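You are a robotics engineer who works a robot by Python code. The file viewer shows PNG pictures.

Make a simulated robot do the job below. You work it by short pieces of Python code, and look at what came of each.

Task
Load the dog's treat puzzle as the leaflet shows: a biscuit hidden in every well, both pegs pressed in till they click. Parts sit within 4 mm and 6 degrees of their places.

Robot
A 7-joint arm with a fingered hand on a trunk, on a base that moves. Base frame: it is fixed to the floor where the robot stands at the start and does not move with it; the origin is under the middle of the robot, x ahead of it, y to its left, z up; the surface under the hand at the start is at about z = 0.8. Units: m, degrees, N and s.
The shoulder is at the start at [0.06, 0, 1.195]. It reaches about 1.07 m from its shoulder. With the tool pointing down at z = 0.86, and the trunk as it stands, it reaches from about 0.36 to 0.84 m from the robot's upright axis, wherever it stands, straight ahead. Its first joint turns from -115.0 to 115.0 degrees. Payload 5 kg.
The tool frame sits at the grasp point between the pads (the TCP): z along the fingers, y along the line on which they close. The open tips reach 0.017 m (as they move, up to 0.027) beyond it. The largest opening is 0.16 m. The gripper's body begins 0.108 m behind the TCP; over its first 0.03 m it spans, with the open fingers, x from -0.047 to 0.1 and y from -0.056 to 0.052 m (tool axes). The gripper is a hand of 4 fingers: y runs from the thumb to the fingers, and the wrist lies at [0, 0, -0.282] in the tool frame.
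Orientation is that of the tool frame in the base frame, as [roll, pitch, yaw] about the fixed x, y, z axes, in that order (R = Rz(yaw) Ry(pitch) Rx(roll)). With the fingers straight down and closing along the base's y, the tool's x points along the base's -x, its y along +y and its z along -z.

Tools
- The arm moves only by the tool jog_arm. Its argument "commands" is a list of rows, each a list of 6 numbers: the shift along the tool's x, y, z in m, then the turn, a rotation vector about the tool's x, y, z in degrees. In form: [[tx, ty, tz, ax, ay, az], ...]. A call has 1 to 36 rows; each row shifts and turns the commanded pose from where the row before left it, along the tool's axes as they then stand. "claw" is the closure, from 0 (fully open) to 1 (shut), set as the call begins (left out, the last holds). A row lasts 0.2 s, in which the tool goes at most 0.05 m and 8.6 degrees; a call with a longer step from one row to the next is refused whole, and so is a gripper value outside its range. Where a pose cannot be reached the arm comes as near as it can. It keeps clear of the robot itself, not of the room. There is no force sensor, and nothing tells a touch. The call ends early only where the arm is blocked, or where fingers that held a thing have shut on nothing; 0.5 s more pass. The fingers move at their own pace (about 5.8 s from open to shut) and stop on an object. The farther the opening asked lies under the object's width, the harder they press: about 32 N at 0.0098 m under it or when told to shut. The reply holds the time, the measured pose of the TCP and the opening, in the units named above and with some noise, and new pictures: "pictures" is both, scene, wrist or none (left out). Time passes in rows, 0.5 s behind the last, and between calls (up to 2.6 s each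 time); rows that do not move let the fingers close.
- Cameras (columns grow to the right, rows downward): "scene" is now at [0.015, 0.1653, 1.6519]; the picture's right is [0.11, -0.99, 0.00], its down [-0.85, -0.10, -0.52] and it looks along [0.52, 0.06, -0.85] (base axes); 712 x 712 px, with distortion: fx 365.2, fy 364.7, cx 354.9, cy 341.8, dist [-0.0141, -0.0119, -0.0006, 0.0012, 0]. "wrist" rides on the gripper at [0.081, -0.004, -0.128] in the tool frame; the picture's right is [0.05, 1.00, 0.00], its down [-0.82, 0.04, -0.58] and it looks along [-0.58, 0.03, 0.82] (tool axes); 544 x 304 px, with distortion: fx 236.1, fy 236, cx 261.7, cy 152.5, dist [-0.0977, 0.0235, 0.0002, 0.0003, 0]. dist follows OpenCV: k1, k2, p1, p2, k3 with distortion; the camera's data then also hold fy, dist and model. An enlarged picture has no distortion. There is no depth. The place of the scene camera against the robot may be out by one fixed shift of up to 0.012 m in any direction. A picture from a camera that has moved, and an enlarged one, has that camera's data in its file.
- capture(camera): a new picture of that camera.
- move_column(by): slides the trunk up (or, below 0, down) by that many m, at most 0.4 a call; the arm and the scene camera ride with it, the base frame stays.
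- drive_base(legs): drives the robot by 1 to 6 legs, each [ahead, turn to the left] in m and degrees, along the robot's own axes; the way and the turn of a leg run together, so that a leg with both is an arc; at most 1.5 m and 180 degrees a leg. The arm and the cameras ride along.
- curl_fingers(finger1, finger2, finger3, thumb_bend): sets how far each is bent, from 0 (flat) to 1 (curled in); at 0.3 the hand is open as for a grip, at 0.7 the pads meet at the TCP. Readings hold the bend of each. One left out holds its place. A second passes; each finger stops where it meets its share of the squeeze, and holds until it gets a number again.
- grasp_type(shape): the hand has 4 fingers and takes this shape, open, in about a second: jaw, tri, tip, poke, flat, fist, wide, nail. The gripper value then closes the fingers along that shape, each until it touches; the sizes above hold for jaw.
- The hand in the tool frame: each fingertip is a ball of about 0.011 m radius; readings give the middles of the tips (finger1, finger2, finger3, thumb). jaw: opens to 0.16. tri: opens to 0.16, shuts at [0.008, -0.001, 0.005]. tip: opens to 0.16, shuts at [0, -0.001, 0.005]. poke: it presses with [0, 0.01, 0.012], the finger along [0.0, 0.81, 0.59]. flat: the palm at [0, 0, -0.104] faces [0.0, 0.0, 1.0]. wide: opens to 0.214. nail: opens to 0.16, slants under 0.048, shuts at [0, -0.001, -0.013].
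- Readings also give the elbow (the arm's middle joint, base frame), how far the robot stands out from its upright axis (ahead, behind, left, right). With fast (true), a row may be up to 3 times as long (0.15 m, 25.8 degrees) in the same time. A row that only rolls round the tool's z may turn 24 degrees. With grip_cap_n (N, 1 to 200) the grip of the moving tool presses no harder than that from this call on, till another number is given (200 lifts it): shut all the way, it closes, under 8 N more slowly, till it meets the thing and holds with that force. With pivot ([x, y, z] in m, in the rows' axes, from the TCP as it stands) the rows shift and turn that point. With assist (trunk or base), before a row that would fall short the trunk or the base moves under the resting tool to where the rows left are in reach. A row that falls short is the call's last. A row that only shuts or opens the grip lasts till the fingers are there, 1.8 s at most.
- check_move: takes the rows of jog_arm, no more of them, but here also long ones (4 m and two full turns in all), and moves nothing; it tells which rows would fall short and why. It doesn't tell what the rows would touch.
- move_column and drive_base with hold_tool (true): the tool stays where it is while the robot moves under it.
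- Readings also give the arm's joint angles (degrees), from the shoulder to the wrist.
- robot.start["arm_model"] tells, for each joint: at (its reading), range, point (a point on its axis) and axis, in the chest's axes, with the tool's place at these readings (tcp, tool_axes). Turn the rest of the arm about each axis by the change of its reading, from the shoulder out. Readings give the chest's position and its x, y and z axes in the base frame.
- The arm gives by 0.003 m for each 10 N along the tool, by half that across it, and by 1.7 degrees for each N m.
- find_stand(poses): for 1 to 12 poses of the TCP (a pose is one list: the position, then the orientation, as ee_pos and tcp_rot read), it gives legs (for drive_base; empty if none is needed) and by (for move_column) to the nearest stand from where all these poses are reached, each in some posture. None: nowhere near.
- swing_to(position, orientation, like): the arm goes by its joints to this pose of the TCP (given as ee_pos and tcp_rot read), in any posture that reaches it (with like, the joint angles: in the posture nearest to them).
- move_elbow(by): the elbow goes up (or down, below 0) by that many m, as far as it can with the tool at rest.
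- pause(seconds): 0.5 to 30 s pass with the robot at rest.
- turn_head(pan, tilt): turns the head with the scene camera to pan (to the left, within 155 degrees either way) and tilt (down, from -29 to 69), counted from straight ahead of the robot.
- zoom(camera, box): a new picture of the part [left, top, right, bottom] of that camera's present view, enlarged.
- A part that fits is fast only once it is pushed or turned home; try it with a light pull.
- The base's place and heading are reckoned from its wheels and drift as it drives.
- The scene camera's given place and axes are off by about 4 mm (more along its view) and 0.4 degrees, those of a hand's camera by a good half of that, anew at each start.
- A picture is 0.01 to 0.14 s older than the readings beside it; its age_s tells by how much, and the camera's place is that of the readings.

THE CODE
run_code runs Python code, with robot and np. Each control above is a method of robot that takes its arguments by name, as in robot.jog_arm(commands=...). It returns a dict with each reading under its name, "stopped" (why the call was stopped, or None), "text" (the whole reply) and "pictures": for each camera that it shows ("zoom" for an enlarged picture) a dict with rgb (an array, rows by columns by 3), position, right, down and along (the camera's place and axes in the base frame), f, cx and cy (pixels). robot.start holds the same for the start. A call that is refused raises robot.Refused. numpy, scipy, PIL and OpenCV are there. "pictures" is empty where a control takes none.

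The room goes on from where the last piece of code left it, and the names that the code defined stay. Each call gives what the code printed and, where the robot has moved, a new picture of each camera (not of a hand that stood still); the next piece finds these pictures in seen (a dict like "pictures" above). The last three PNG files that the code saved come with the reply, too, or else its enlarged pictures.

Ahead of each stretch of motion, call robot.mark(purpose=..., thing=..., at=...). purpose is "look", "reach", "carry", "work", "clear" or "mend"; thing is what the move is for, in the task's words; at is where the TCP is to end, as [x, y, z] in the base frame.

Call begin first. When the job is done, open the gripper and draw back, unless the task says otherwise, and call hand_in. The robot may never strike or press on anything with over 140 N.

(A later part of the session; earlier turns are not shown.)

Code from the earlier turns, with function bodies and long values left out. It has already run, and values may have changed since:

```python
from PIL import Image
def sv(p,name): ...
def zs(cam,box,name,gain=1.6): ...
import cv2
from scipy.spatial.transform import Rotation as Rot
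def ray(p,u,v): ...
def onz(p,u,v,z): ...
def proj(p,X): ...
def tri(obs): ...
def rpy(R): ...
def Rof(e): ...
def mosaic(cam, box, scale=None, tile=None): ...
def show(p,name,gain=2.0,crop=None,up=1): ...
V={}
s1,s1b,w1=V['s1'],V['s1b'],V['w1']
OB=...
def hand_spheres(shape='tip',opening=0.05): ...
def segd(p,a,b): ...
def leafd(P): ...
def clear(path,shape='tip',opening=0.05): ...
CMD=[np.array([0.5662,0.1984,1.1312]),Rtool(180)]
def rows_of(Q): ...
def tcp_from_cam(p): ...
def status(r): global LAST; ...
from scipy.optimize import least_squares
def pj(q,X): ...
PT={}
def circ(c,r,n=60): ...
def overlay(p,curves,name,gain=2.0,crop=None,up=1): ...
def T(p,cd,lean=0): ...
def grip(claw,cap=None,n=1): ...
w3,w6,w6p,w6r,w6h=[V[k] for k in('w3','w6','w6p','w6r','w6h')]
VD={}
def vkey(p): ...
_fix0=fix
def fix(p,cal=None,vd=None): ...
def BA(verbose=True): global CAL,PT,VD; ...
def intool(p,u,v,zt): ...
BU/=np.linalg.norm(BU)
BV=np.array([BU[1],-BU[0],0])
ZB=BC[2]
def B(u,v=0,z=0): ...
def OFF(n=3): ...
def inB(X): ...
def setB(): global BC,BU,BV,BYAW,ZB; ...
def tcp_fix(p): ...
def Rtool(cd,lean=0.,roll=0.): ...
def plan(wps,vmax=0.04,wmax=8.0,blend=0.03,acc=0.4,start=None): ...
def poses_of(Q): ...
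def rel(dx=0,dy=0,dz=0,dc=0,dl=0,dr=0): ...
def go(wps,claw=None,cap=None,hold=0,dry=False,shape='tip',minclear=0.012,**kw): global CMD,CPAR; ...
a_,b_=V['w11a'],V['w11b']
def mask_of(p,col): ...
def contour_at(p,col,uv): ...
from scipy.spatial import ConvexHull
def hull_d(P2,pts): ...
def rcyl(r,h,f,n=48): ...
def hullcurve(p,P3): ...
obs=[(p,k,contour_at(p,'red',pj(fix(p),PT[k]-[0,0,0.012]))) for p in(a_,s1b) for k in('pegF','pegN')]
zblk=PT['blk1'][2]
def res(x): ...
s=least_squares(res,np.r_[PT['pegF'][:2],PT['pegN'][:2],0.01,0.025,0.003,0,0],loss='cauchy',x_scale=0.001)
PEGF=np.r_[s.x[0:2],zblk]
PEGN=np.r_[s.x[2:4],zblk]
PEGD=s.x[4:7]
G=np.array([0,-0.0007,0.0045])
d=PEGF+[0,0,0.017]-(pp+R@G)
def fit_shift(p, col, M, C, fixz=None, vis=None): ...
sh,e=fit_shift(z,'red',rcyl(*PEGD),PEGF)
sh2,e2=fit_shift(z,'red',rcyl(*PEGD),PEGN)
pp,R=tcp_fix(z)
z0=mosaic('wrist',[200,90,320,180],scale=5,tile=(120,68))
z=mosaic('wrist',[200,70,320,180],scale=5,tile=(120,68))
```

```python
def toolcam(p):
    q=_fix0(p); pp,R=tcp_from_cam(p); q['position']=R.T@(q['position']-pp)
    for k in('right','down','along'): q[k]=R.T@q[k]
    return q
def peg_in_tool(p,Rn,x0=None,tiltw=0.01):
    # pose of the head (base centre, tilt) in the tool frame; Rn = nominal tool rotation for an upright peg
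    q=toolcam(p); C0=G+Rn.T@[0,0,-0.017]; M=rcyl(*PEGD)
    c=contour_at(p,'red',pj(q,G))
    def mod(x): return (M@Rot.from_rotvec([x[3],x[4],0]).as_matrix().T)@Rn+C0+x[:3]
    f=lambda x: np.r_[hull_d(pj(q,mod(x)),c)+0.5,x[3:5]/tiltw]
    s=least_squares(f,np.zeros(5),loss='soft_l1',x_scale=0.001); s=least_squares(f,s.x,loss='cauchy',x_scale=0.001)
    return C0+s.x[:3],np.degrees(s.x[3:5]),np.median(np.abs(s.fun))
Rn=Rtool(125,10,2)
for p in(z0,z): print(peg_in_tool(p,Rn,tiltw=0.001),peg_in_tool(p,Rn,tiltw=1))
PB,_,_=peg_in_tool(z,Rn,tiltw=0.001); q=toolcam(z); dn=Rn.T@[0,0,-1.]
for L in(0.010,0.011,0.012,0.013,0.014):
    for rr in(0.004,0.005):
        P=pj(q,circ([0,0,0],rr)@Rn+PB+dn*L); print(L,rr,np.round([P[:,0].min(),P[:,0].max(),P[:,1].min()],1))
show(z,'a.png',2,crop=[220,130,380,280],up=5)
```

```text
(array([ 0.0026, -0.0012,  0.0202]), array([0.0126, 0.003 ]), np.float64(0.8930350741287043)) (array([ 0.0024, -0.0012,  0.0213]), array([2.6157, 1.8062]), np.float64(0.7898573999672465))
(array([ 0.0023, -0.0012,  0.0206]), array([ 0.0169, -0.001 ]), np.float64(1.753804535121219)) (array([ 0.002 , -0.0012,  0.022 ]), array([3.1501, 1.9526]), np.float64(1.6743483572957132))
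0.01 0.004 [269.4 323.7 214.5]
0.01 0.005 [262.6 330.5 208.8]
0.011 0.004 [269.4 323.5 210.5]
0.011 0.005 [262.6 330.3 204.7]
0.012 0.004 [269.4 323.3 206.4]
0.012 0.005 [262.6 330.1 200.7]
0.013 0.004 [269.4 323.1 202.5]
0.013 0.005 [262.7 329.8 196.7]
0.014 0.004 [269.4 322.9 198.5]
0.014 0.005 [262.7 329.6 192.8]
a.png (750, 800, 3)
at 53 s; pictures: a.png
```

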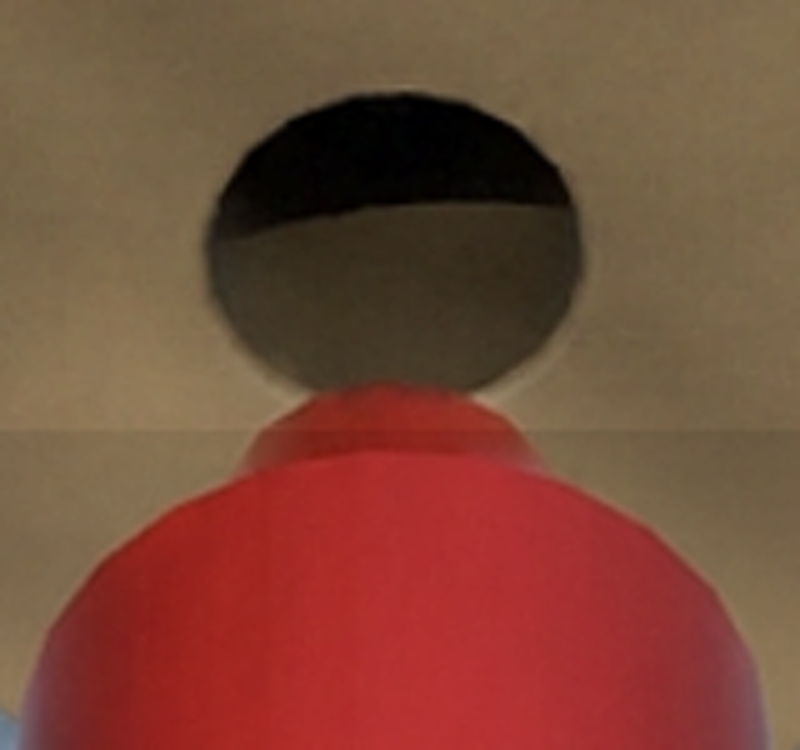

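```python
PB=np.array([0.0024,-0.0010,0.0205])
Rp=Rtool(90,10,2); o=np.array([-0.0014,0.0005,-0.0016])
g=PT['hL']+[0,0,0.012+0.006]-Rp@PB-o; print(g)
r=go([rel(0.005,0.008,0.02),(0.50,0.385,0.888,105,10,2),(g[0],g[1],0.885,90,10,2),(*g,90,10,2)],acc=0.3,vmax=0.035,blend=0.015)
V['w12']=z=mosaic('wrist',[150,60,370,260],scale=5,tile=(108,61)); overlay(z,[circ(PT['hL'],0.0055),circ(PT['hR'],0.0055),[PT['rFL'],PT['rFR']],[PT['rFLc'],PT['rFRc']],[PT['rNLc'],PT['rNRc']]],'a.png',1.6)
```

```text
[0.5917 0.3859 0.8649]
10 rows; clear {'leaf': 0.019, 'wall': 0.09, 'cup1': 0.28, 'cup2': 0.257}
t 55.2 stop None cmd [0.5917 0.3859 0.8649] [90.0, 10.0, 2.0] | ee-cmd mm [-1.5 -0.5 -2.4] cam-cmd [-1.9  0.9 -2.4] rot [ 0.12 -0.08  0.25]
   open 0.019 tips [[0.0296, 0.0979, 0.0039], [0.0005, 0.0161, 0.0047], [-0.0299, 0.0959, 0.0035], [-0.0004, -0.0202, 0.0029]] q [-65.8, 53.5, -28.3, 90.4, 4.7, 55.2, 17.8] elbow [0.3161, 0.2981, 1.3988] chest z 1.1943
at 55 s; pictures: scene, wrist, a.png
```

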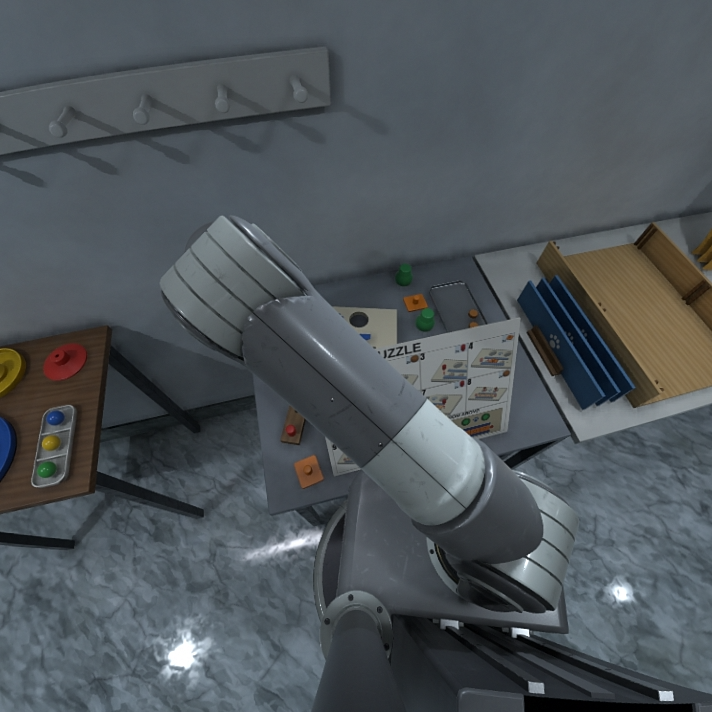

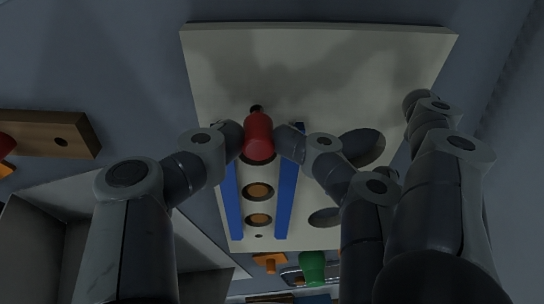

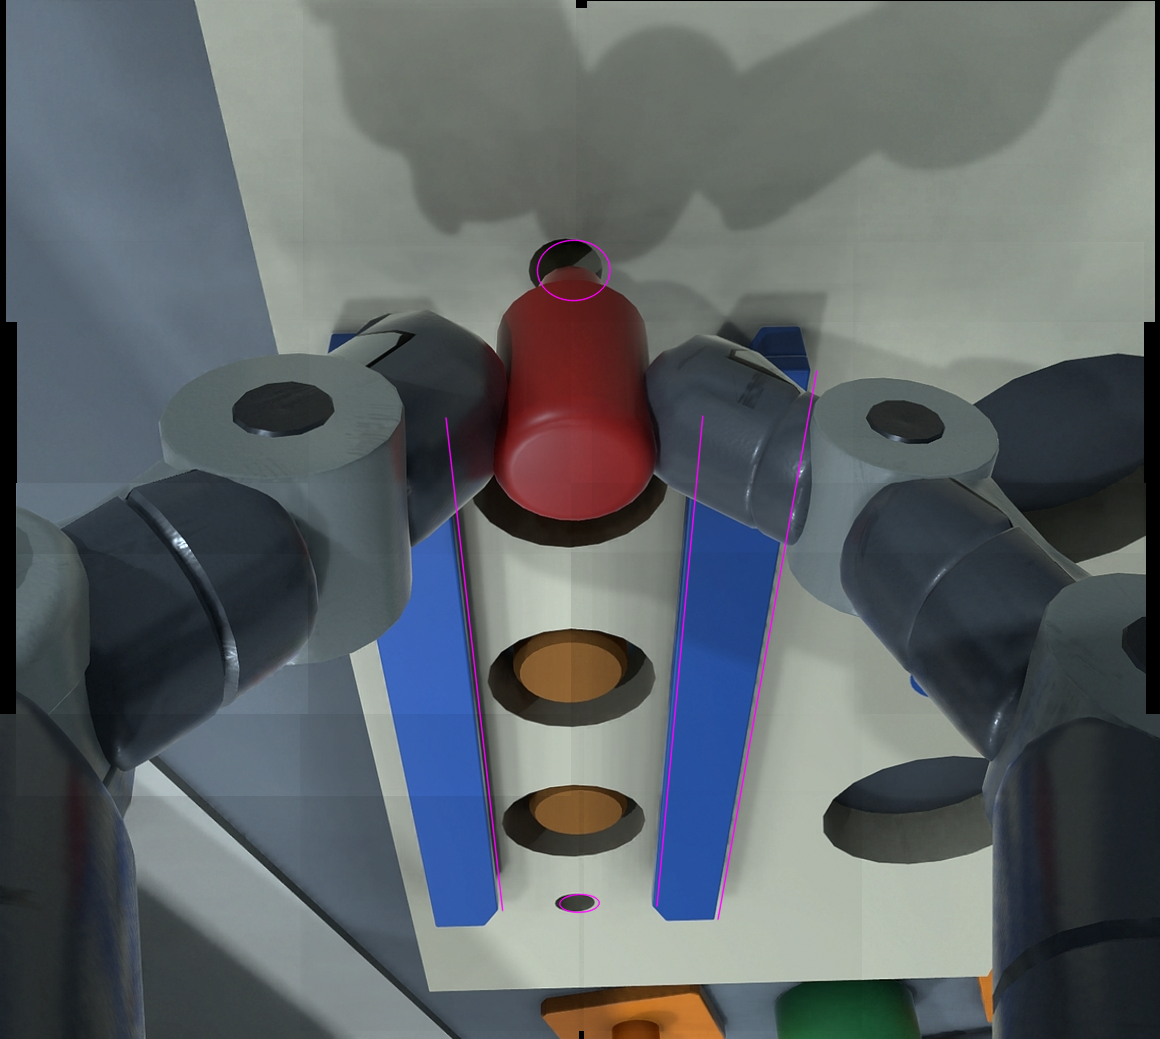

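```python
w12=V['w12']
def zat(X,cam='wrist',w=90,h=51):
    c=robot.capture(camera=cam)['pictures'][cam]; c['cam']=cam; u,v=proj(fix(c),X); W,H=c['rgb'].shape[1::-1]
    x0=int(np.clip(u-w/2,0,W-w)); y0=int(np.clip(v-h/2,0,H-h))
    p=robot.zoom(camera=cam,box=[x0,y0,x0+w,y0+h])['pictures']['zoom']; p['cam']=cam; return p
def sheet(items,name,gain=1.8,half=30,up=5):
    ims=[]
    for p,uv in items:
        im=cv2.getRectSubPix(p['rgb'],(2*half+1,2*half+1),(float(uv[0]),float(uv[1])))
        im=cv2.resize(np.clip(im*float(gain),0,255).astype(np.uint8),None,fx=up,fy=up,interpolation=cv2.INTER_CUBIC); c=im.shape[0]//2
        cv2.drawMarker(im,(c,c),(255,0,255),cv2.MARKER_CROSS,20,1); ims.append(im)
    while len(ims)%4 and len(ims)>4: ims.append(ims[0]*0)
    Image.fromarray(np.vstack([np.hstack(ims[i:i+4]) for i in range(0,len(ims),4)])).save(name)
def corner(p,X,win=9):
    uv=pj(fix(p),X); g=cv2.GaussianBlur(cv2.cvtColor(p['rgb'],cv2.COLOR_RGB2GRAY).astype(np.float32),(0,0),1.0)
    c=np.array([[uv]],np.float32)
    for w in(18,win): c=cv2.cornerSubPix(g,c,(w,w),(2,2),(3,50,0.01))
    return c[0,0].astype(float)
it=[]
for k in('bNL','bFL','bNR'):
    p=zat(PT[k]); it.append((p,corner(p,PT[k]))); print(k,it[-1][1],pj(fix(p),PT[k]))
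sheet(it,'a.png')
show(w12,'b.png',2.5,crop=[490,220,650,340],up=5)
```

```text
bNL [271.0279 161.545 ] [284.2311 164.9225]
bFL [264.4959 154.3348] [275.1702 155.5651]
bNR [270.6766 150.7182] [275.5238 150.4117]
b.png (600, 800, 3)
at 55 s; pictures: a.png, b.png
```

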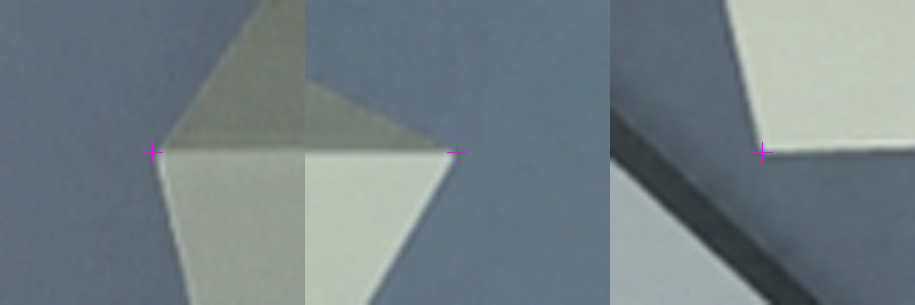

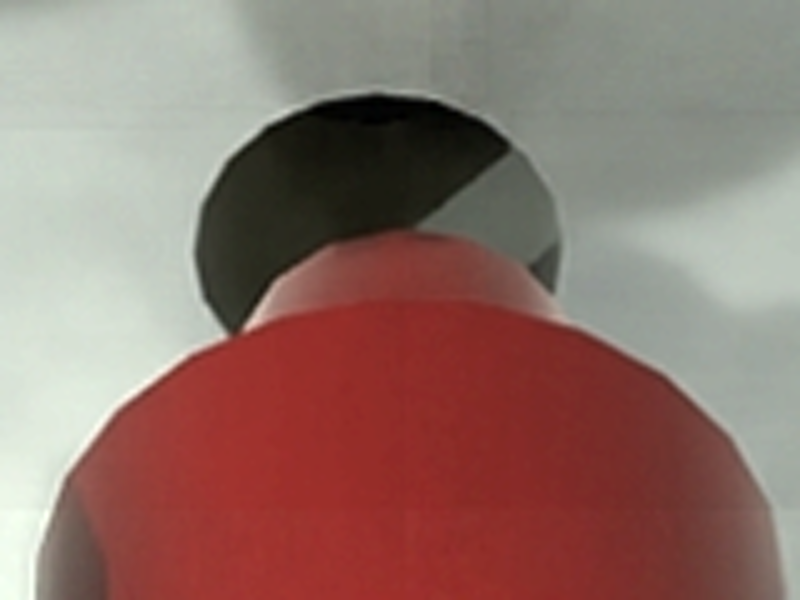

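```python
for k,(p,uv),dv in zip(('bNL','bFL','bNR'),it,[(1,-0.3),(0,-0.3),(0,0)]): OB[k].append((p,*(uv+dv)))
OB['hL']+=[(w12,565.3,269)];OB['hR']+=[(w12,575,903)];OB['rFR']+=[(w12,714,919)];OB['rFRc']+=[(w12,653,906)];OB['rNRc']+=[(w12,497,910)]
BA(False); setB(); print(VD[vkey(w12)]*1e3)
print(peg_in_tool(w12,Rp,tiltw=0.001))
pp,R=tcp_fix(w12); tip=pp+R@(PB+Rp.T@[0,0,-0.012]); print('tip - hole mm',(tip-PT['hL'])*1e3, pj(fix(w12),PT['hL']),pj(fix(w12),tip))
q=fix(w12)
print('rail end',[inB(onz(q,*uv,ZB)) for uv in[(758,327),(800,327),(750,345)]])
for zz in(-0.003,-0.004): print('bis',inB(onz(q,570.5,671.5,ZB+zz)),inB(onz(q,578.5,812.5,ZB+zz)))
```

```text
rms 0.5153937286482315 max 2.663511954551418 wrist mm [ 1.1798 -1.51    0.3271] deg [ 0.0253  0.1158 -0.1086] sd [0.3422 0.328  0.7123] [0.0485 0.065  0.0707] scene [-0.8519 -2.1205 -2.3758] [-0.3646 -0.1165 -0.2423] pre [-0.      0.0001  0.0008]
BC [0.5962 0.279  0.8246] 3.542834917299422
[ 0.7841 -0.1698 -0.0509  0.0777 -0.3872  0.0597]
(array([ 0.0022, -0.0012,  0.0203]), array([ 0.0136, -0.0071]), np.float64(2.3796136622255375))
tip - hole mm [0.7277 0.309  5.2876] [565.3549 268.8952] [570.8159 288.1743]
rail end [array([94.8, 30.4,  0. ]), array([94.7, 37.1,  0. ]), array([91.2, 29.5,  0. ])]
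bis [-1.1 -0.2 -3. ] [-61.9   1.2  -3. ]
bis [-2.4 -0.2 -4. ] [-63.7   1.2  -4. ]
at 55 s; pictures: none, as the robot has not moved
```

```python
def pegstate(hole,Rn,corners=('bNL','bFL','bNR'),name='a.png'):
    obs=[]
    for k in corners:
        p=zat(PT[k]); obs.append((p,PT[k],corner(p,PT[k])))
    sg=np.r_[[0.0008]*3,[np.radians(0.08)]*3]; key=vkey(obs[0][0])
    f=lambda x: np.concatenate([x/sg]+[(pj(fix(p,vd={key:x}),X)-uv)/1.2 for p,X,uv in obs])
    s=least_squares(f,np.zeros(6),x_scale=0.001); VD[key]=s.x
    z=mosaic('wrist',[190,80,330,180],scale=5,tile=(108,61))
    pp,R=tcp_fix(z); pb,tl,e=peg_in_tool(z,Rn,tiltw=0.001)
    print('vd',np.round(s.x*1e3,2),'res',np.round(s.fun[6:],1),'peg in tool',pb,'free',peg_in_tool(z,Rn,tiltw=1),'\n head base - hole mm',np.round((pp+R@pb-hole)*1e3,2),'tcp-cmd',np.round((pp-CMD[0])*1e3,2))
    overlay(z,[hullcurve(z,rcyl(*PEGD)+hole)],name,1.8); return z
r=go([rel(-0.0008,-0.0003,-0.003),rel(-0.0008,-0.0003,-0.0105)],vmax=0.004,blend=0.001)
z=pegstate(PT['hL'],Rp)
```

```text
5 rows; clear {'leaf': 0.118, 'wall': 0.09, 'cup1': 0.279, 'cup2': 0.257}
t 56.3 stop None cmd [0.5909 0.3856 0.8544] [90.0, 10.0, 2.0] | ee-cmd mm [-1.3  1.1 -1.1] cam-cmd [-0.6  1.  -0.2] rot [ 0.14 -0.13  0.23]
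   open 0.019 tips [[0.0296, 0.0979, 0.0039], [0.0005, 0.0161, 0.0047], [-0.0299, 0.0959, 0.0035], [-0.0004, -0.0202, 0.0029]] q [-65.6, 54.3, -27.9, 90.4, 5.2, 54.3, 18.1] elbow [0.3158, 0.2974, 1.3921] chest z 1.1943
vd [-0.28 -0.1  -0.02 -0.26  0.28  0.42] res [-0.1  0.  -0.1 -0.   0.2  0.1] peg in tool [ 0.0022 -0.0011  0.02  ] free (array([ 0.0023, -0.0009,  0.0202]), array([ 1.034 , -0.5128]), np.float64(1.2704746816566512)) 
 head base - hole mm [-0.04  0.06  9.54] tcp-cmd [-0.89  0.92 -0.23]
at 56 s; pictures: scene, wrist, a.png
```

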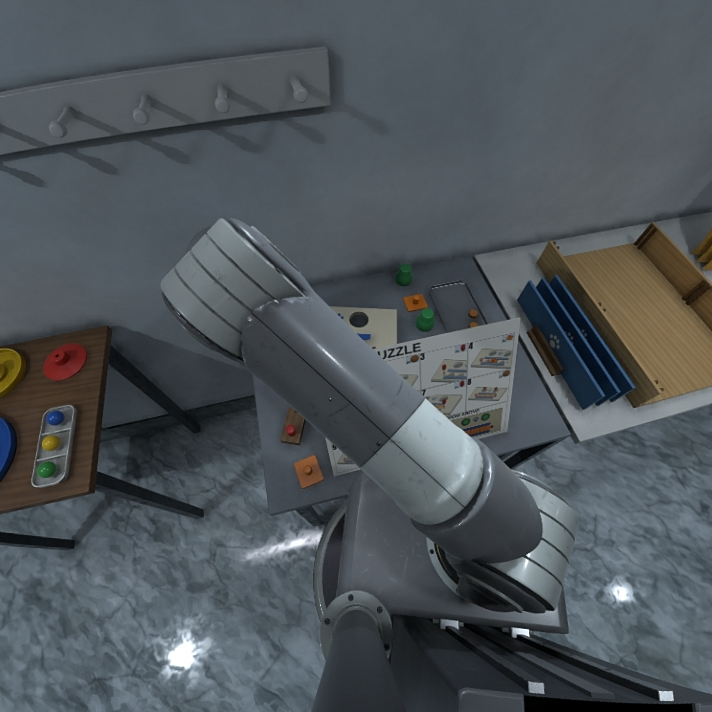

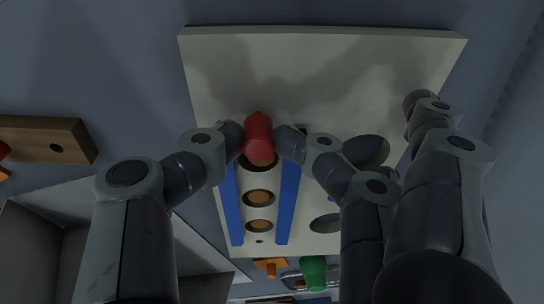

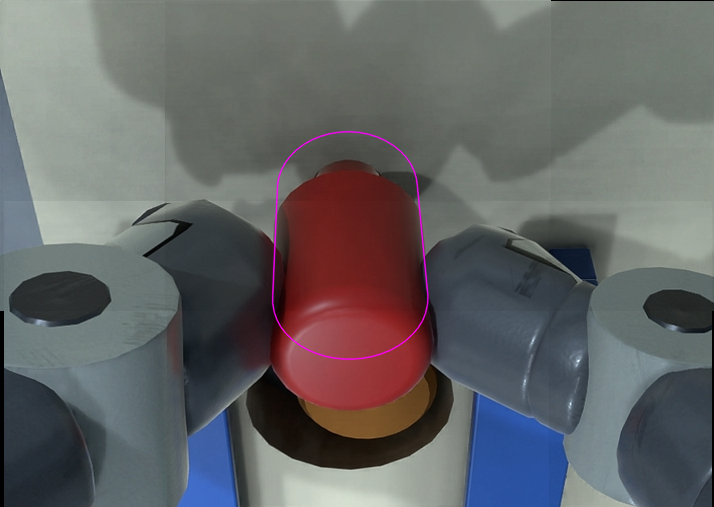

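```python
robot.mark(purpose='work',thing='peg',at=[float(v) for v in CMD[0]-[0,0,0.01]])
r=go([rel(0,0,-0.011)],vmax=0.003,hold=1)
z=pegstate(PT['hL'],Rp)
```

```text
6 rows; clear {'leaf': 0.117, 'wall': 0.091, 'cup1': 0.279, 'cup2': 0.256}
t 57.9 stop None cmd [0.5909 0.3856 0.8434] [90.0, 10.0, 2.0] | ee-cmd mm [-0.9  0.9  1.8] cam-cmd [-1.5  0.8  2. ] rot [ 0.11 -0.16  0.08]
   open 0.0192 tips [[0.0296, 0.0979, 0.0039], [0.0005, 0.0161, 0.0047], [-0.0299, 0.0959, 0.0035], [-0.0004, -0.0202, 0.0029]] q [-65.3, 55.3, -27.5, 90.0, 5.7, 53.4, 18.3] elbow [0.317, 0.3003, 1.3847] chest z 1.1943
vd [ 0.09 -0.59 -0.94  4.77 -1.15  5.09] res [-1.5 -0.3  0.1  1.1  4.  -2.1] peg in tool [ 0.0021 -0.0009  0.0197] free (array([ 0.0021, -0.0009,  0.0197]), array([-0.0998,  0.1847]), np.float64(1.0010927787256207)) 
 head base - hole mm [ 0.32 -0.1  -0.28] tcp-cmd [-0.79  0.77  0.59]
at 58 s; pictures: scene, wrist, a.png
```

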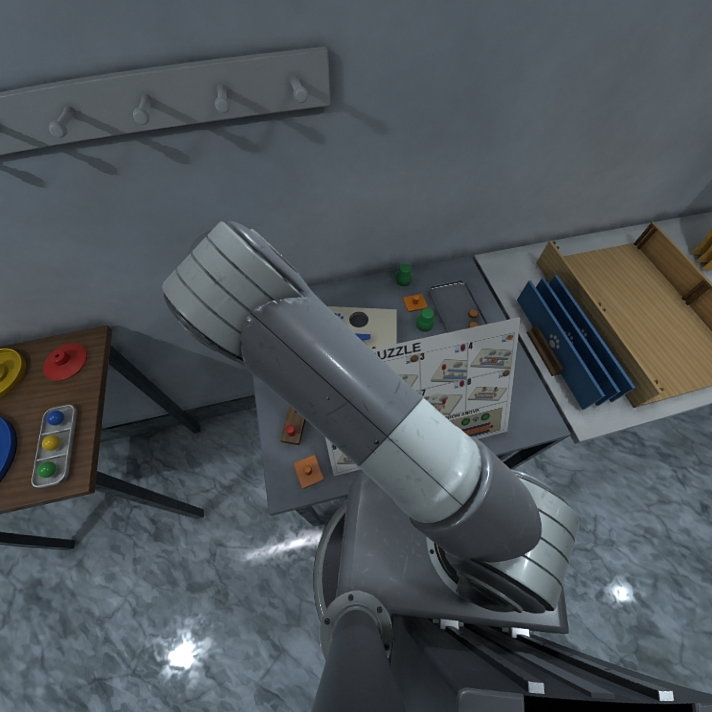

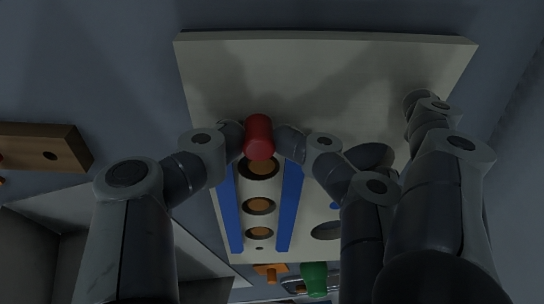

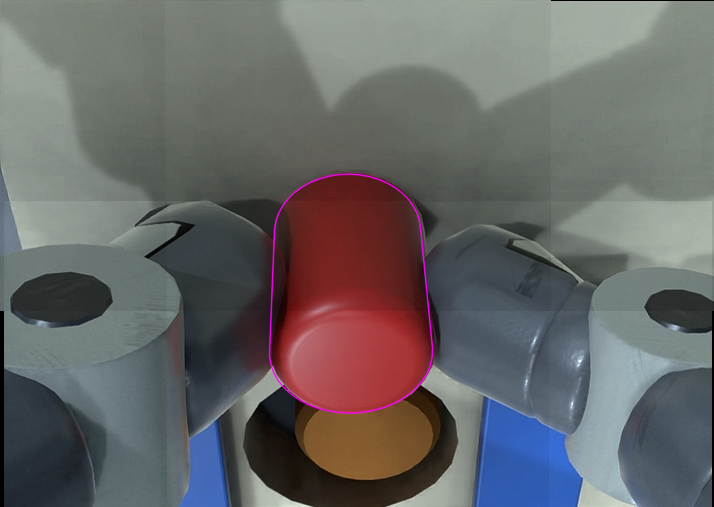

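```python
from scipy.ndimage import map_coordinates
def board_edges():
    zt=0.0107; E=[]
    c=[PT[k] for k in('bNL','bFL','bFR','bNR')]
    for i in range(4): E.append((c[i],c[(i+1)%4],'b'))
    for sg in(1,-1):
        E+=[(B(0.086,sg*0.0202,zt),B(-0.086,sg*0.0202,zt),'ri%d'%sg),(B(0.095,sg*0.0369,zt),B(-0.095,sg*0.0369,zt),'ro%d'%sg)]
        for su in(1,-1): E.append((B(su*0.095,sg*0.025,zt),B(su*0.095,sg*0.036,zt),'re%d'%su))
    return E
def viewfit(p,name=None,srch=9):
    key=vkey(p); im=cv2.GaussianBlur(p['rgb'].astype(np.float32),(0,0),1.0); H,W=im.shape[:2]; x=np.zeros(6); cam=p['position']
    dark=im.sum(2)<3
    for it_,sr in enumerate((srch,4)):
        q=fix(p,vd={key:x}); D=[]
        for a,b,kind in board_edges():
            mid=(a+b)/2
            if kind!='b':
                sg=int(kind[2:]); nrm={'ri':-sg*BV,'ro':sg*BV,'re':sg*BU}[kind[:2]]
                if (cam-mid)@nrm>-0.004: continue
            n=max(4,int(np.linalg.norm(b-a)/0.005))
            for t in(np.arange(n)+0.5)/n:
                X=a+t*(b-a)
                if (X-q['position'])@q['along']<0.03: continue
                uv=pj(q,X); tg=pj(q,X+(b-a)*1e-3)-uv; tg/=np.linalg.norm(tg); nn=np.array([-tg[1],tg[0]])
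                if not(25<uv[0]<W-25 and 25<uv[1]<H-25): continue
                ss=np.arange(-sr,sr+.01,0.5); pts=uv+ss[:,None,None]*nn+np.arange(-3,4)[None,:,None]*tg
                pr=np.stack([map_coordinates(im[...,c],[pts[...,1],pts[...,0]],order=1).mean(1) for c in range(3)],1)
                if pr.sum(1).min()<6: continue
                bl=pr[:,2]/(pr[:,0]+1)
                if kind!='b' and not(bl.max()>1.8 and bl.min()<1.3): continue
                if kind=='b' and not(0.8<bl.min()<1.0): continue
                g=np.linalg.norm(np.gradient(pr,axis=0),axis=1); i=int(g.argmax())
                if i<2 or i>len(g)-3 or g[i]<2: continue
                D.append((X,uv+nn*(ss[i]+0.25*(g[i-1]-g[i+1])/(g[i-1]-2*g[i]+g[i+1])),nn))
        Xs,Us,Ns=[np.array(v) for v in zip(*D)]; sg=np.r_[[0.001]*3,[np.radians(0.08)]*3]
        f=lambda x: np.r_[x/sg,((pj(fix(p,vd={key:x}),Xs)-Us)*Ns).sum(1)/1.0]
        s=least_squares(f,x,loss='soft_l1' if it_==0 else 'cauchy',x_scale=0.001); x=s.x
    VD[key]=x; print('viewfit n',len(Xs),'med',round(float(np.median(np.abs(s.fun[6:]))),2),'mm',np.round(x[:3]*1e3,2),'deg',np.round(np.degrees(x[3:]),2),'tcp-cmd',np.round((tcp_fix(p)[0]-CMD[0])*1e3,2))
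    if name:
        o=np.ascontiguousarray(np.clip(p['rgb']*1.7,0,255).astype(np.uint8))
        for u,e in zip(Us,s.fun[6:]): cv2.circle(o,(int(round(u[0])),int(round(u[1]))),2,(0,255,0) if abs(e)<1.5 else(255,0,0),-1)
        Image.fromarray(o).save(name)
def pegstate(hole,Rn,name='a.png',box=[160,10,490,285]):
    m=mosaic('wrist',box,scale=4); viewfit(m,'b.png')
    z=mosaic('wrist',[190,80,330,180],scale=5,tile=(108,61))
    pp,R=tcp_fix(z); pb,tl,e=peg_in_tool(z,Rn,tiltw=0.001)
    c=contour_at(z,'red',pj(fix(z),pp+R@G)); q=fix(z)
    s=least_squares(lambda x:hull_d(pj(q,rcyl(*PEGD)+hole+[0,0,x[0]]),c)+0.5,[(pp+R@pb-hole)[2]],loss='cauchy',x_scale=0.001)
    print('peg in tool',pb,'free',peg_in_tool(z,Rn,tiltw=1),'\n head base - hole mm',np.round((pp+R@pb-hole)*1e3,2),'height if on axis',s.x*1e3)
    overlay(z,[hullcurve(z,rcyl(*PEGD)+hole),circ(hole,0.0055)],name,1.8); return z
z=pegstate(PT['hL'],Rp)
```

```text
viewfit n 192 med 0.22 mm [-0.07 -0.01 -1.02] deg [ 0.02 -0.11  0.22] tcp-cmd [-1.    0.84  0.97]
peg in tool [ 0.0021 -0.0009  0.0196] free (array([ 0.0021, -0.0009,  0.0197]), array([0.2163, 0.0893]), np.float64(0.9924335860976043)) 
 head base - hole mm [ 0.14 -0.09  0.14] height if on axis [0.2862]
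at 58 s; pictures: b.png, a.png
```

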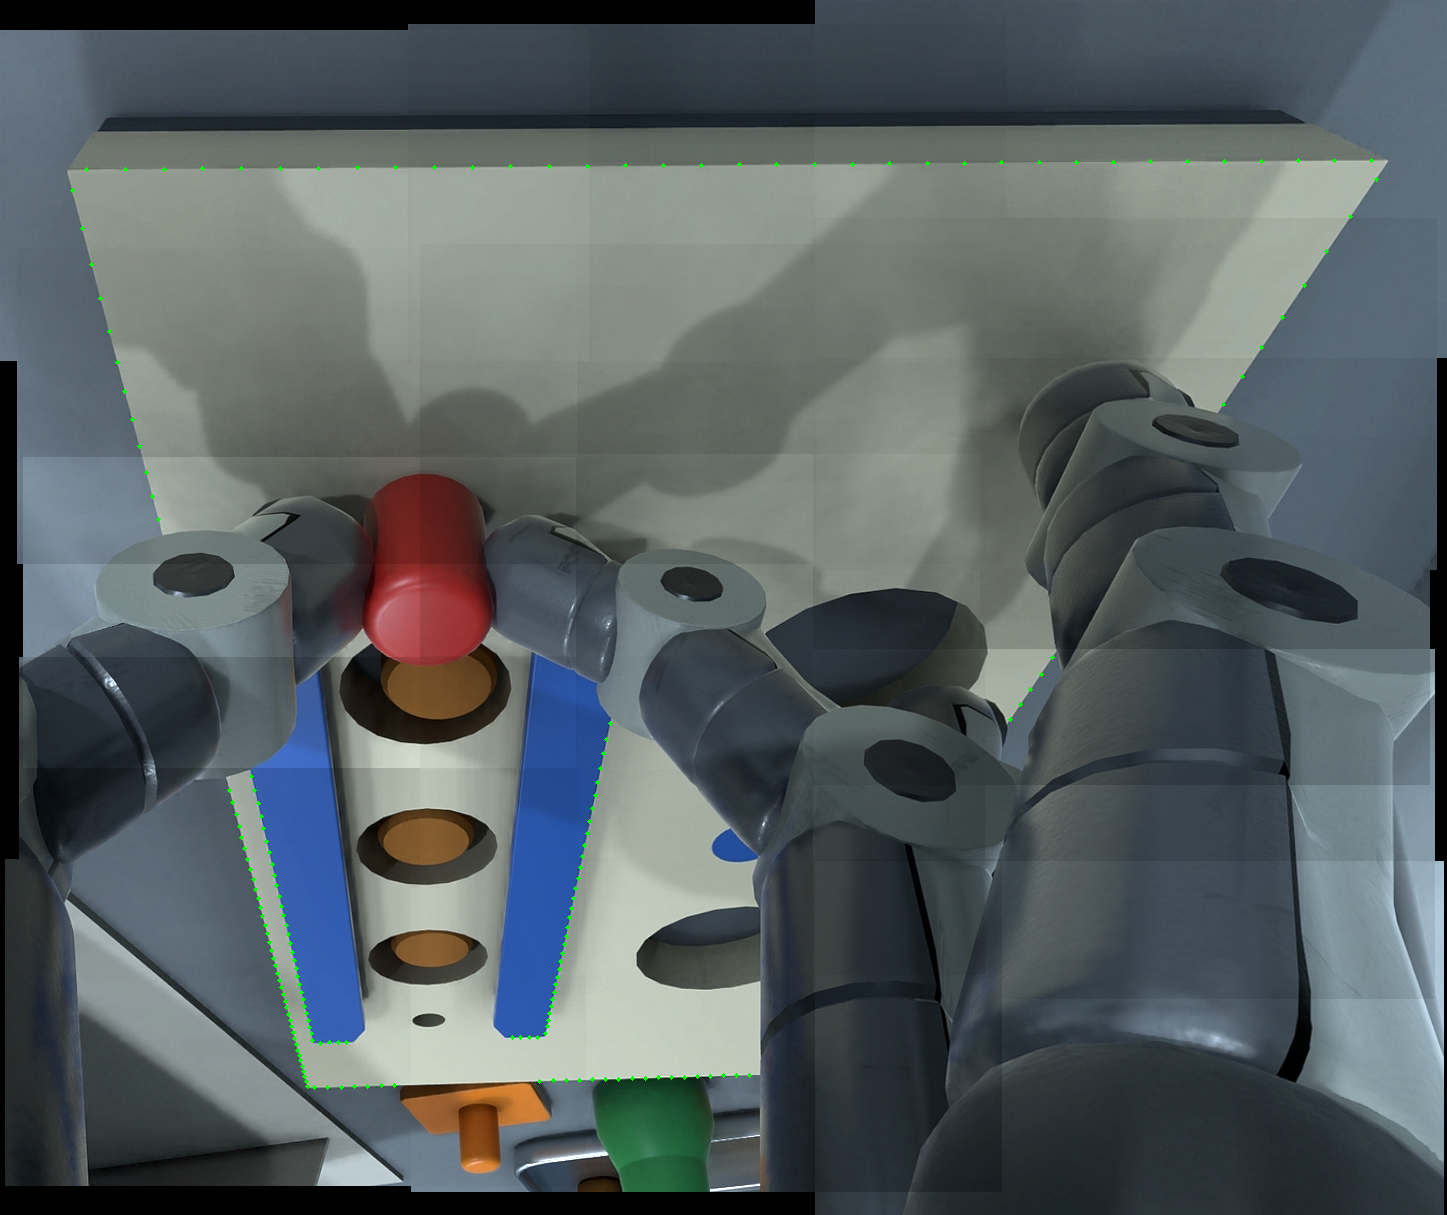

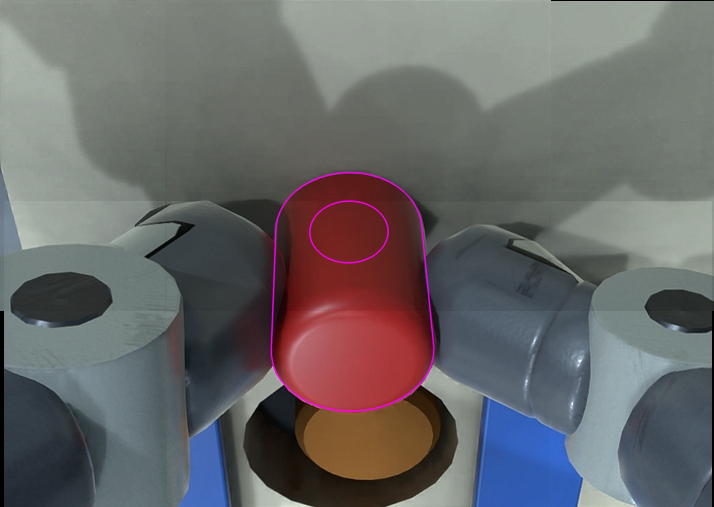

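```python
r=go([rel(0,0,-0.0055)],vmax=0.003,hold=1)
z=pegstate(PT['hL'],Rp)
import os; os.remove('b.png')
```

```text
4 rows; clear {'leaf': 0.116, 'wall': 0.091, 'cup1': 0.278, 'cup2': 0.256}
t 59.0 stop None cmd [0.5909 0.3856 0.8379] [90.0, 10.0, 2.0] | ee-cmd mm [-1.7  0.6  4.3] cam-cmd [-2.3 -0.1  5.8] rot [ 0.17 -0.03  0.24]
   open 0.0198 tips [[0.0296, 0.0979, 0.0039], [0.0005, 0.0177, 0.0052], [-0.0299, 0.0959, 0.0035], [-0.0004, -0.0202, 0.0029]] q [-65.1, 55.5, -27.3, 89.9, 5.8, 53.4, 18.2] elbow [0.3213, 0.3008, 1.3835] chest z 1.1952
viewfit n 194 med 0.19 mm [ 0.7   0.62 -0.33] deg [ 0.06 -0.16  0.07] tcp-cmd [-1.16  0.67  5.37]
peg in tool [ 0.002  -0.0007  0.0193] free (array([ 0.0019, -0.0007,  0.0193]), array([-0.0461,  0.2555]), np.float64(1.1583690611256543)) 
 head base - hole mm [ 0.13 -0.3  -0.64] height if on axis [-0.2486]
at 59 s; pictures: scene, wrist, a.png
```

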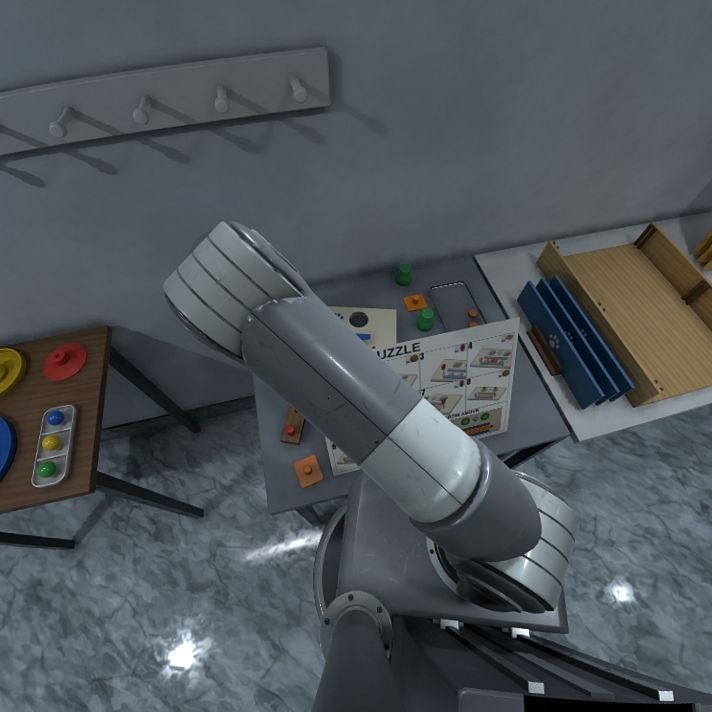

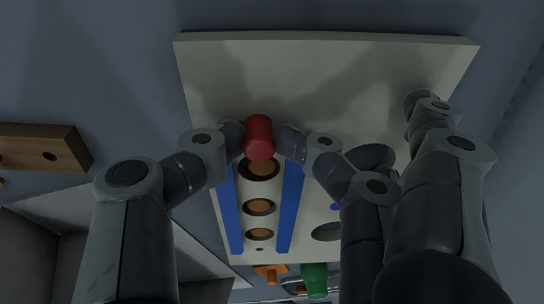

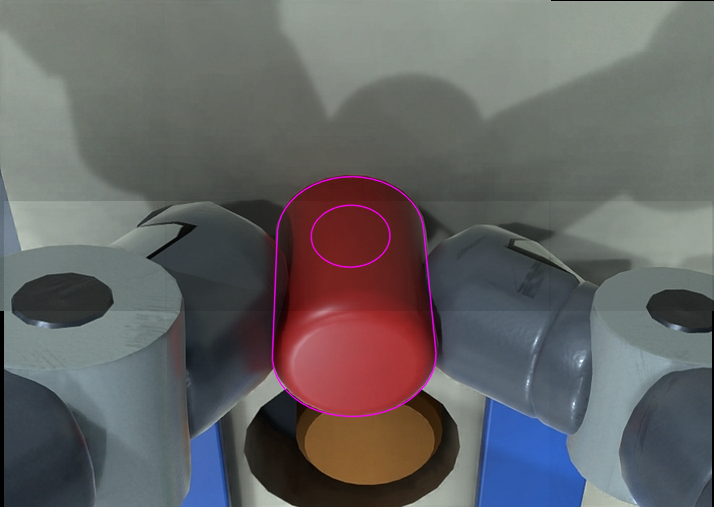

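```python
r=go([rel(0,0,0.0108)],vmax=0.005,hold=1)
z=pegstate(PT['hL'],Rp); os.remove('b.png')
```

```text
5 rows; clear {'leaf': 0.116, 'wall': 0.091, 'cup1': 0.278, 'cup2': 0.256}
t 60.3 stop None cmd [0.5909 0.3856 0.8487] [90.0, 10.0, 2.0] | ee-cmd mm [-0.7 -0.2 -3.8] cam-cmd [-0.3  0.1 -3.9] rot [0.01 0.02 0.3 ]
   open 0.019 tips [[0.0296, 0.0979, 0.0039], [-0.0005, 0.0171, 0.0048], [-0.0299, 0.0959, 0.0035], [-0.0004, -0.0202, 0.0029]] q [-66.0, 55.4, -28.6, 90.2, 6.8, 53.7, 17.3] elbow [0.3122, 0.3039, 1.3867] chest z 1.1944
viewfit n 193 med 0.21 mm [-1.03  0.3  -0.15] deg [ 0.07 -0.23  0.01] tcp-cmd [-0.86  0.55 -4.19]
peg in tool [ 0.0023 -0.0012  0.0204] free (array([ 0.0022, -0.0012,  0.0209]), array([1.7125, 0.7911]), np.float64(1.1123438947981725)) 
 head base - hole mm [-0.09 -0.31 -0.52] height if on axis [-0.1621]
at 60 s; pictures: scene, wrist, a.png
```

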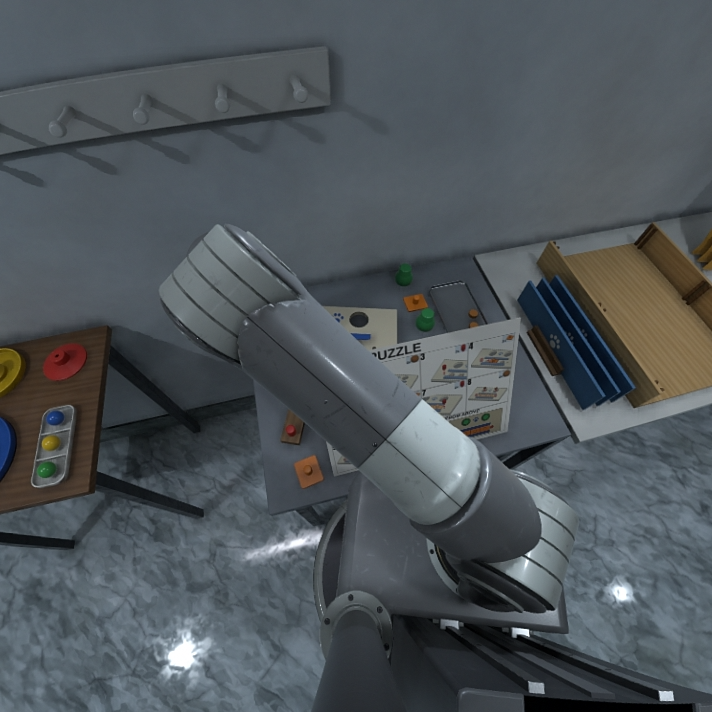

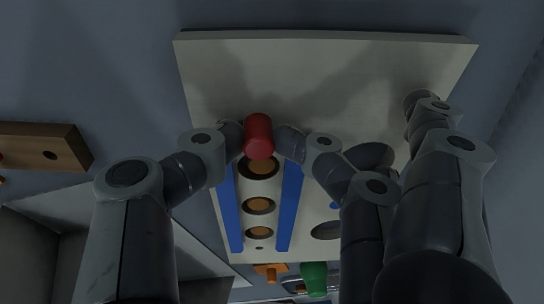

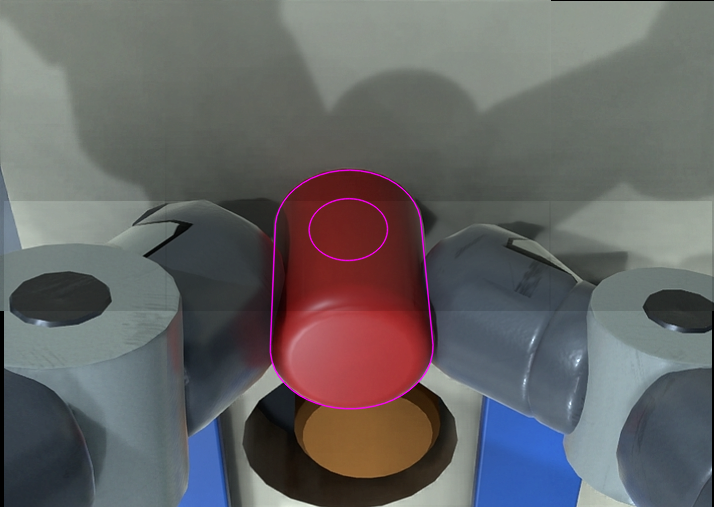

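```python
def plate(L,W,t,c=0.002):
    P=[(sx*(L/2-a),sy*(W/2-b),z) for sx in(1,-1) for sy in(1,-1) for a,b in((c,0),(0,c)) for z in(0,t)]; return np.array(P)
def slider_parts(D): return plate(*D[:3]),rcyl(D[3],D[4],0.0015)+[0,0,D[2]]
def Rz(a): return Rot.from_euler('z',a,degrees=True).as_matrix()
def sl_d(q,parts,R,C,c): return np.minimum(*[hull_d(pj(q,M@R.T+C),c) for M in parts])+0.5
views={'k0':[a_,s1b,w6p],'k1':[w1,V['w10s'],b_],'k2':[V['w7s'],s1,w1]}
obs=[(i,p,contour_at(p,'orange',pj(fix(p),PT[k]-[0,0,0.02]))) for i,k in enumerate(views) for p in views[k]]
def res(x):
    parts=slider_parts(x[:5]); out=[]
    for j,(i,p,c) in enumerate(obs):
        d=x[15+3*j:18+3*j]; out+=[sl_d(fix(p),parts,Rz(x[8+3*i]*1000),np.r_[x[6+3*i:8+3*i],x[5]]+d,c),d/(0.00005 if vkey(p) in VD else 0.0003)]
    return np.concatenate(out)
q=fix(a_); cs=[onz(q,*uv,0.807) for uv in[(58,12),(470,78),(549,371),(222,333)]]; print([np.linalg.norm(cs[i]-cs[i-1]) for i in range(4)],[np.degrees(np.arctan2(*(cs[i]-cs[i-1])[1::-1])) for i in range(4)])
q=fix(w1)
for cc in([(320,200),(424,165),(478,290),(386,317)],[(447,487),(545,459),(582,534),(491,560)]):
    cs=[onz(q,*uv,0.807) for uv in cc]; print([np.linalg.norm(cs[i]-cs[i-1]) for i in range(4)],[np.degrees(np.arctan2(*(cs[i]-cs[i-1])[1::-1])) for i in range(4)])
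x0=np.r_[0.06,0.05,0.006,0.0085,0.022,0.801,PT['k0'][:2],0.026,PT['k1'][:2],0.020,PT['k2'][:2],0.115,np.zeros(27)]
s=least_squares(res,x0,loss='soft_l1',x_scale=0.001,max_nfev=25); s=least_squares(res,s.x,loss='cauchy',x_scale=0.001,max_nfev=25)
print(s.x[:15],np.median(np.abs(s.fun)),s.x[15:].reshape(-1,3)*1e3)
SD=s.x[:5]; ZT=s.x[5]; SL=[(np.r_[s.x[6+3*i:8+3*i],ZT],s.x[8+3*i]*1000) for i in range(3)]; print(SL)
def slcurves(p,C,R): return [hullcurve(p,M@R.T+C) for M in slider_parts(SD)]
overlay(w1,sum([slcurves(w1,C,Rz(a)) for C,a in SL[1:]],[]),'a.png',crop=[280,140,640,600],up=2)
overlay(a_,slcurves(a_,SL[0][0],Rz(SL[0][1])),'b.png',crop=[0,0,640,400])
```

```text
[np.float64(0.05172580420546251), np.float64(0.058717649041512165), np.float64(0.05110824386561904), np.float64(0.05894616397030717)] [np.float64(118.27591831115073), np.float64(29.65677517867847), np.float64(-61.48809776430729), np.float64(-149.74762800950558)]
[np.float64(0.05908303270812271), np.float64(0.05367431931172402), np.float64(0.05981871425244635), np.float64(0.05015633733532549)] [np.float64(-159.63985171954457), np.float64(109.91271371106951), np.float64(16.97960536251179), np.float64(-70.84024718728786)]
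[np.float64(0.05270208439682201), np.float64(0.05986551118280636), np.float64(0.0517012197303923), np.float64(0.058667897495381115)] [np.float64(-159.02586894881833), np.float64(110.61762388823091), np.float64(19.64419259360661), np.float64(-68.39858057284775)]
[0.0593 0.0515 0.0057 0.0089 0.0237 0.8009 0.2775 0.2901 0.0297 0.634
 0.0286 0.0197 0.7834 0.068  0.1116] 0.40863410611691275 [[ 0.0196 -0.0085  0.0218]
 [-0.4571 -0.1878  6.0296]
 [-0.0142  0.0128 -0.1695]
 [ 0.0293  0.0098  0.0101]
 [-0.0583  0.1769 -0.8566]
 [-0.0255 -0.0141 -0.0215]
 [-1.7874  0.7212 -1.8813]
 [-0.5693  0.5443 -0.0236]
 [ 0.0048 -0.0066  0.008 ]]
[(array([0.2775, 0.2901, 0.8009]), np.float64(29.694356083672083)), (array([0.634 , 0.0286, 0.8009]), np.float64(19.745871295098837)), (array([0.7834, 0.068 , 0.8009]), np.float64(111.56526061808046))]
at 60 s; pictures: a.png, b.png
```

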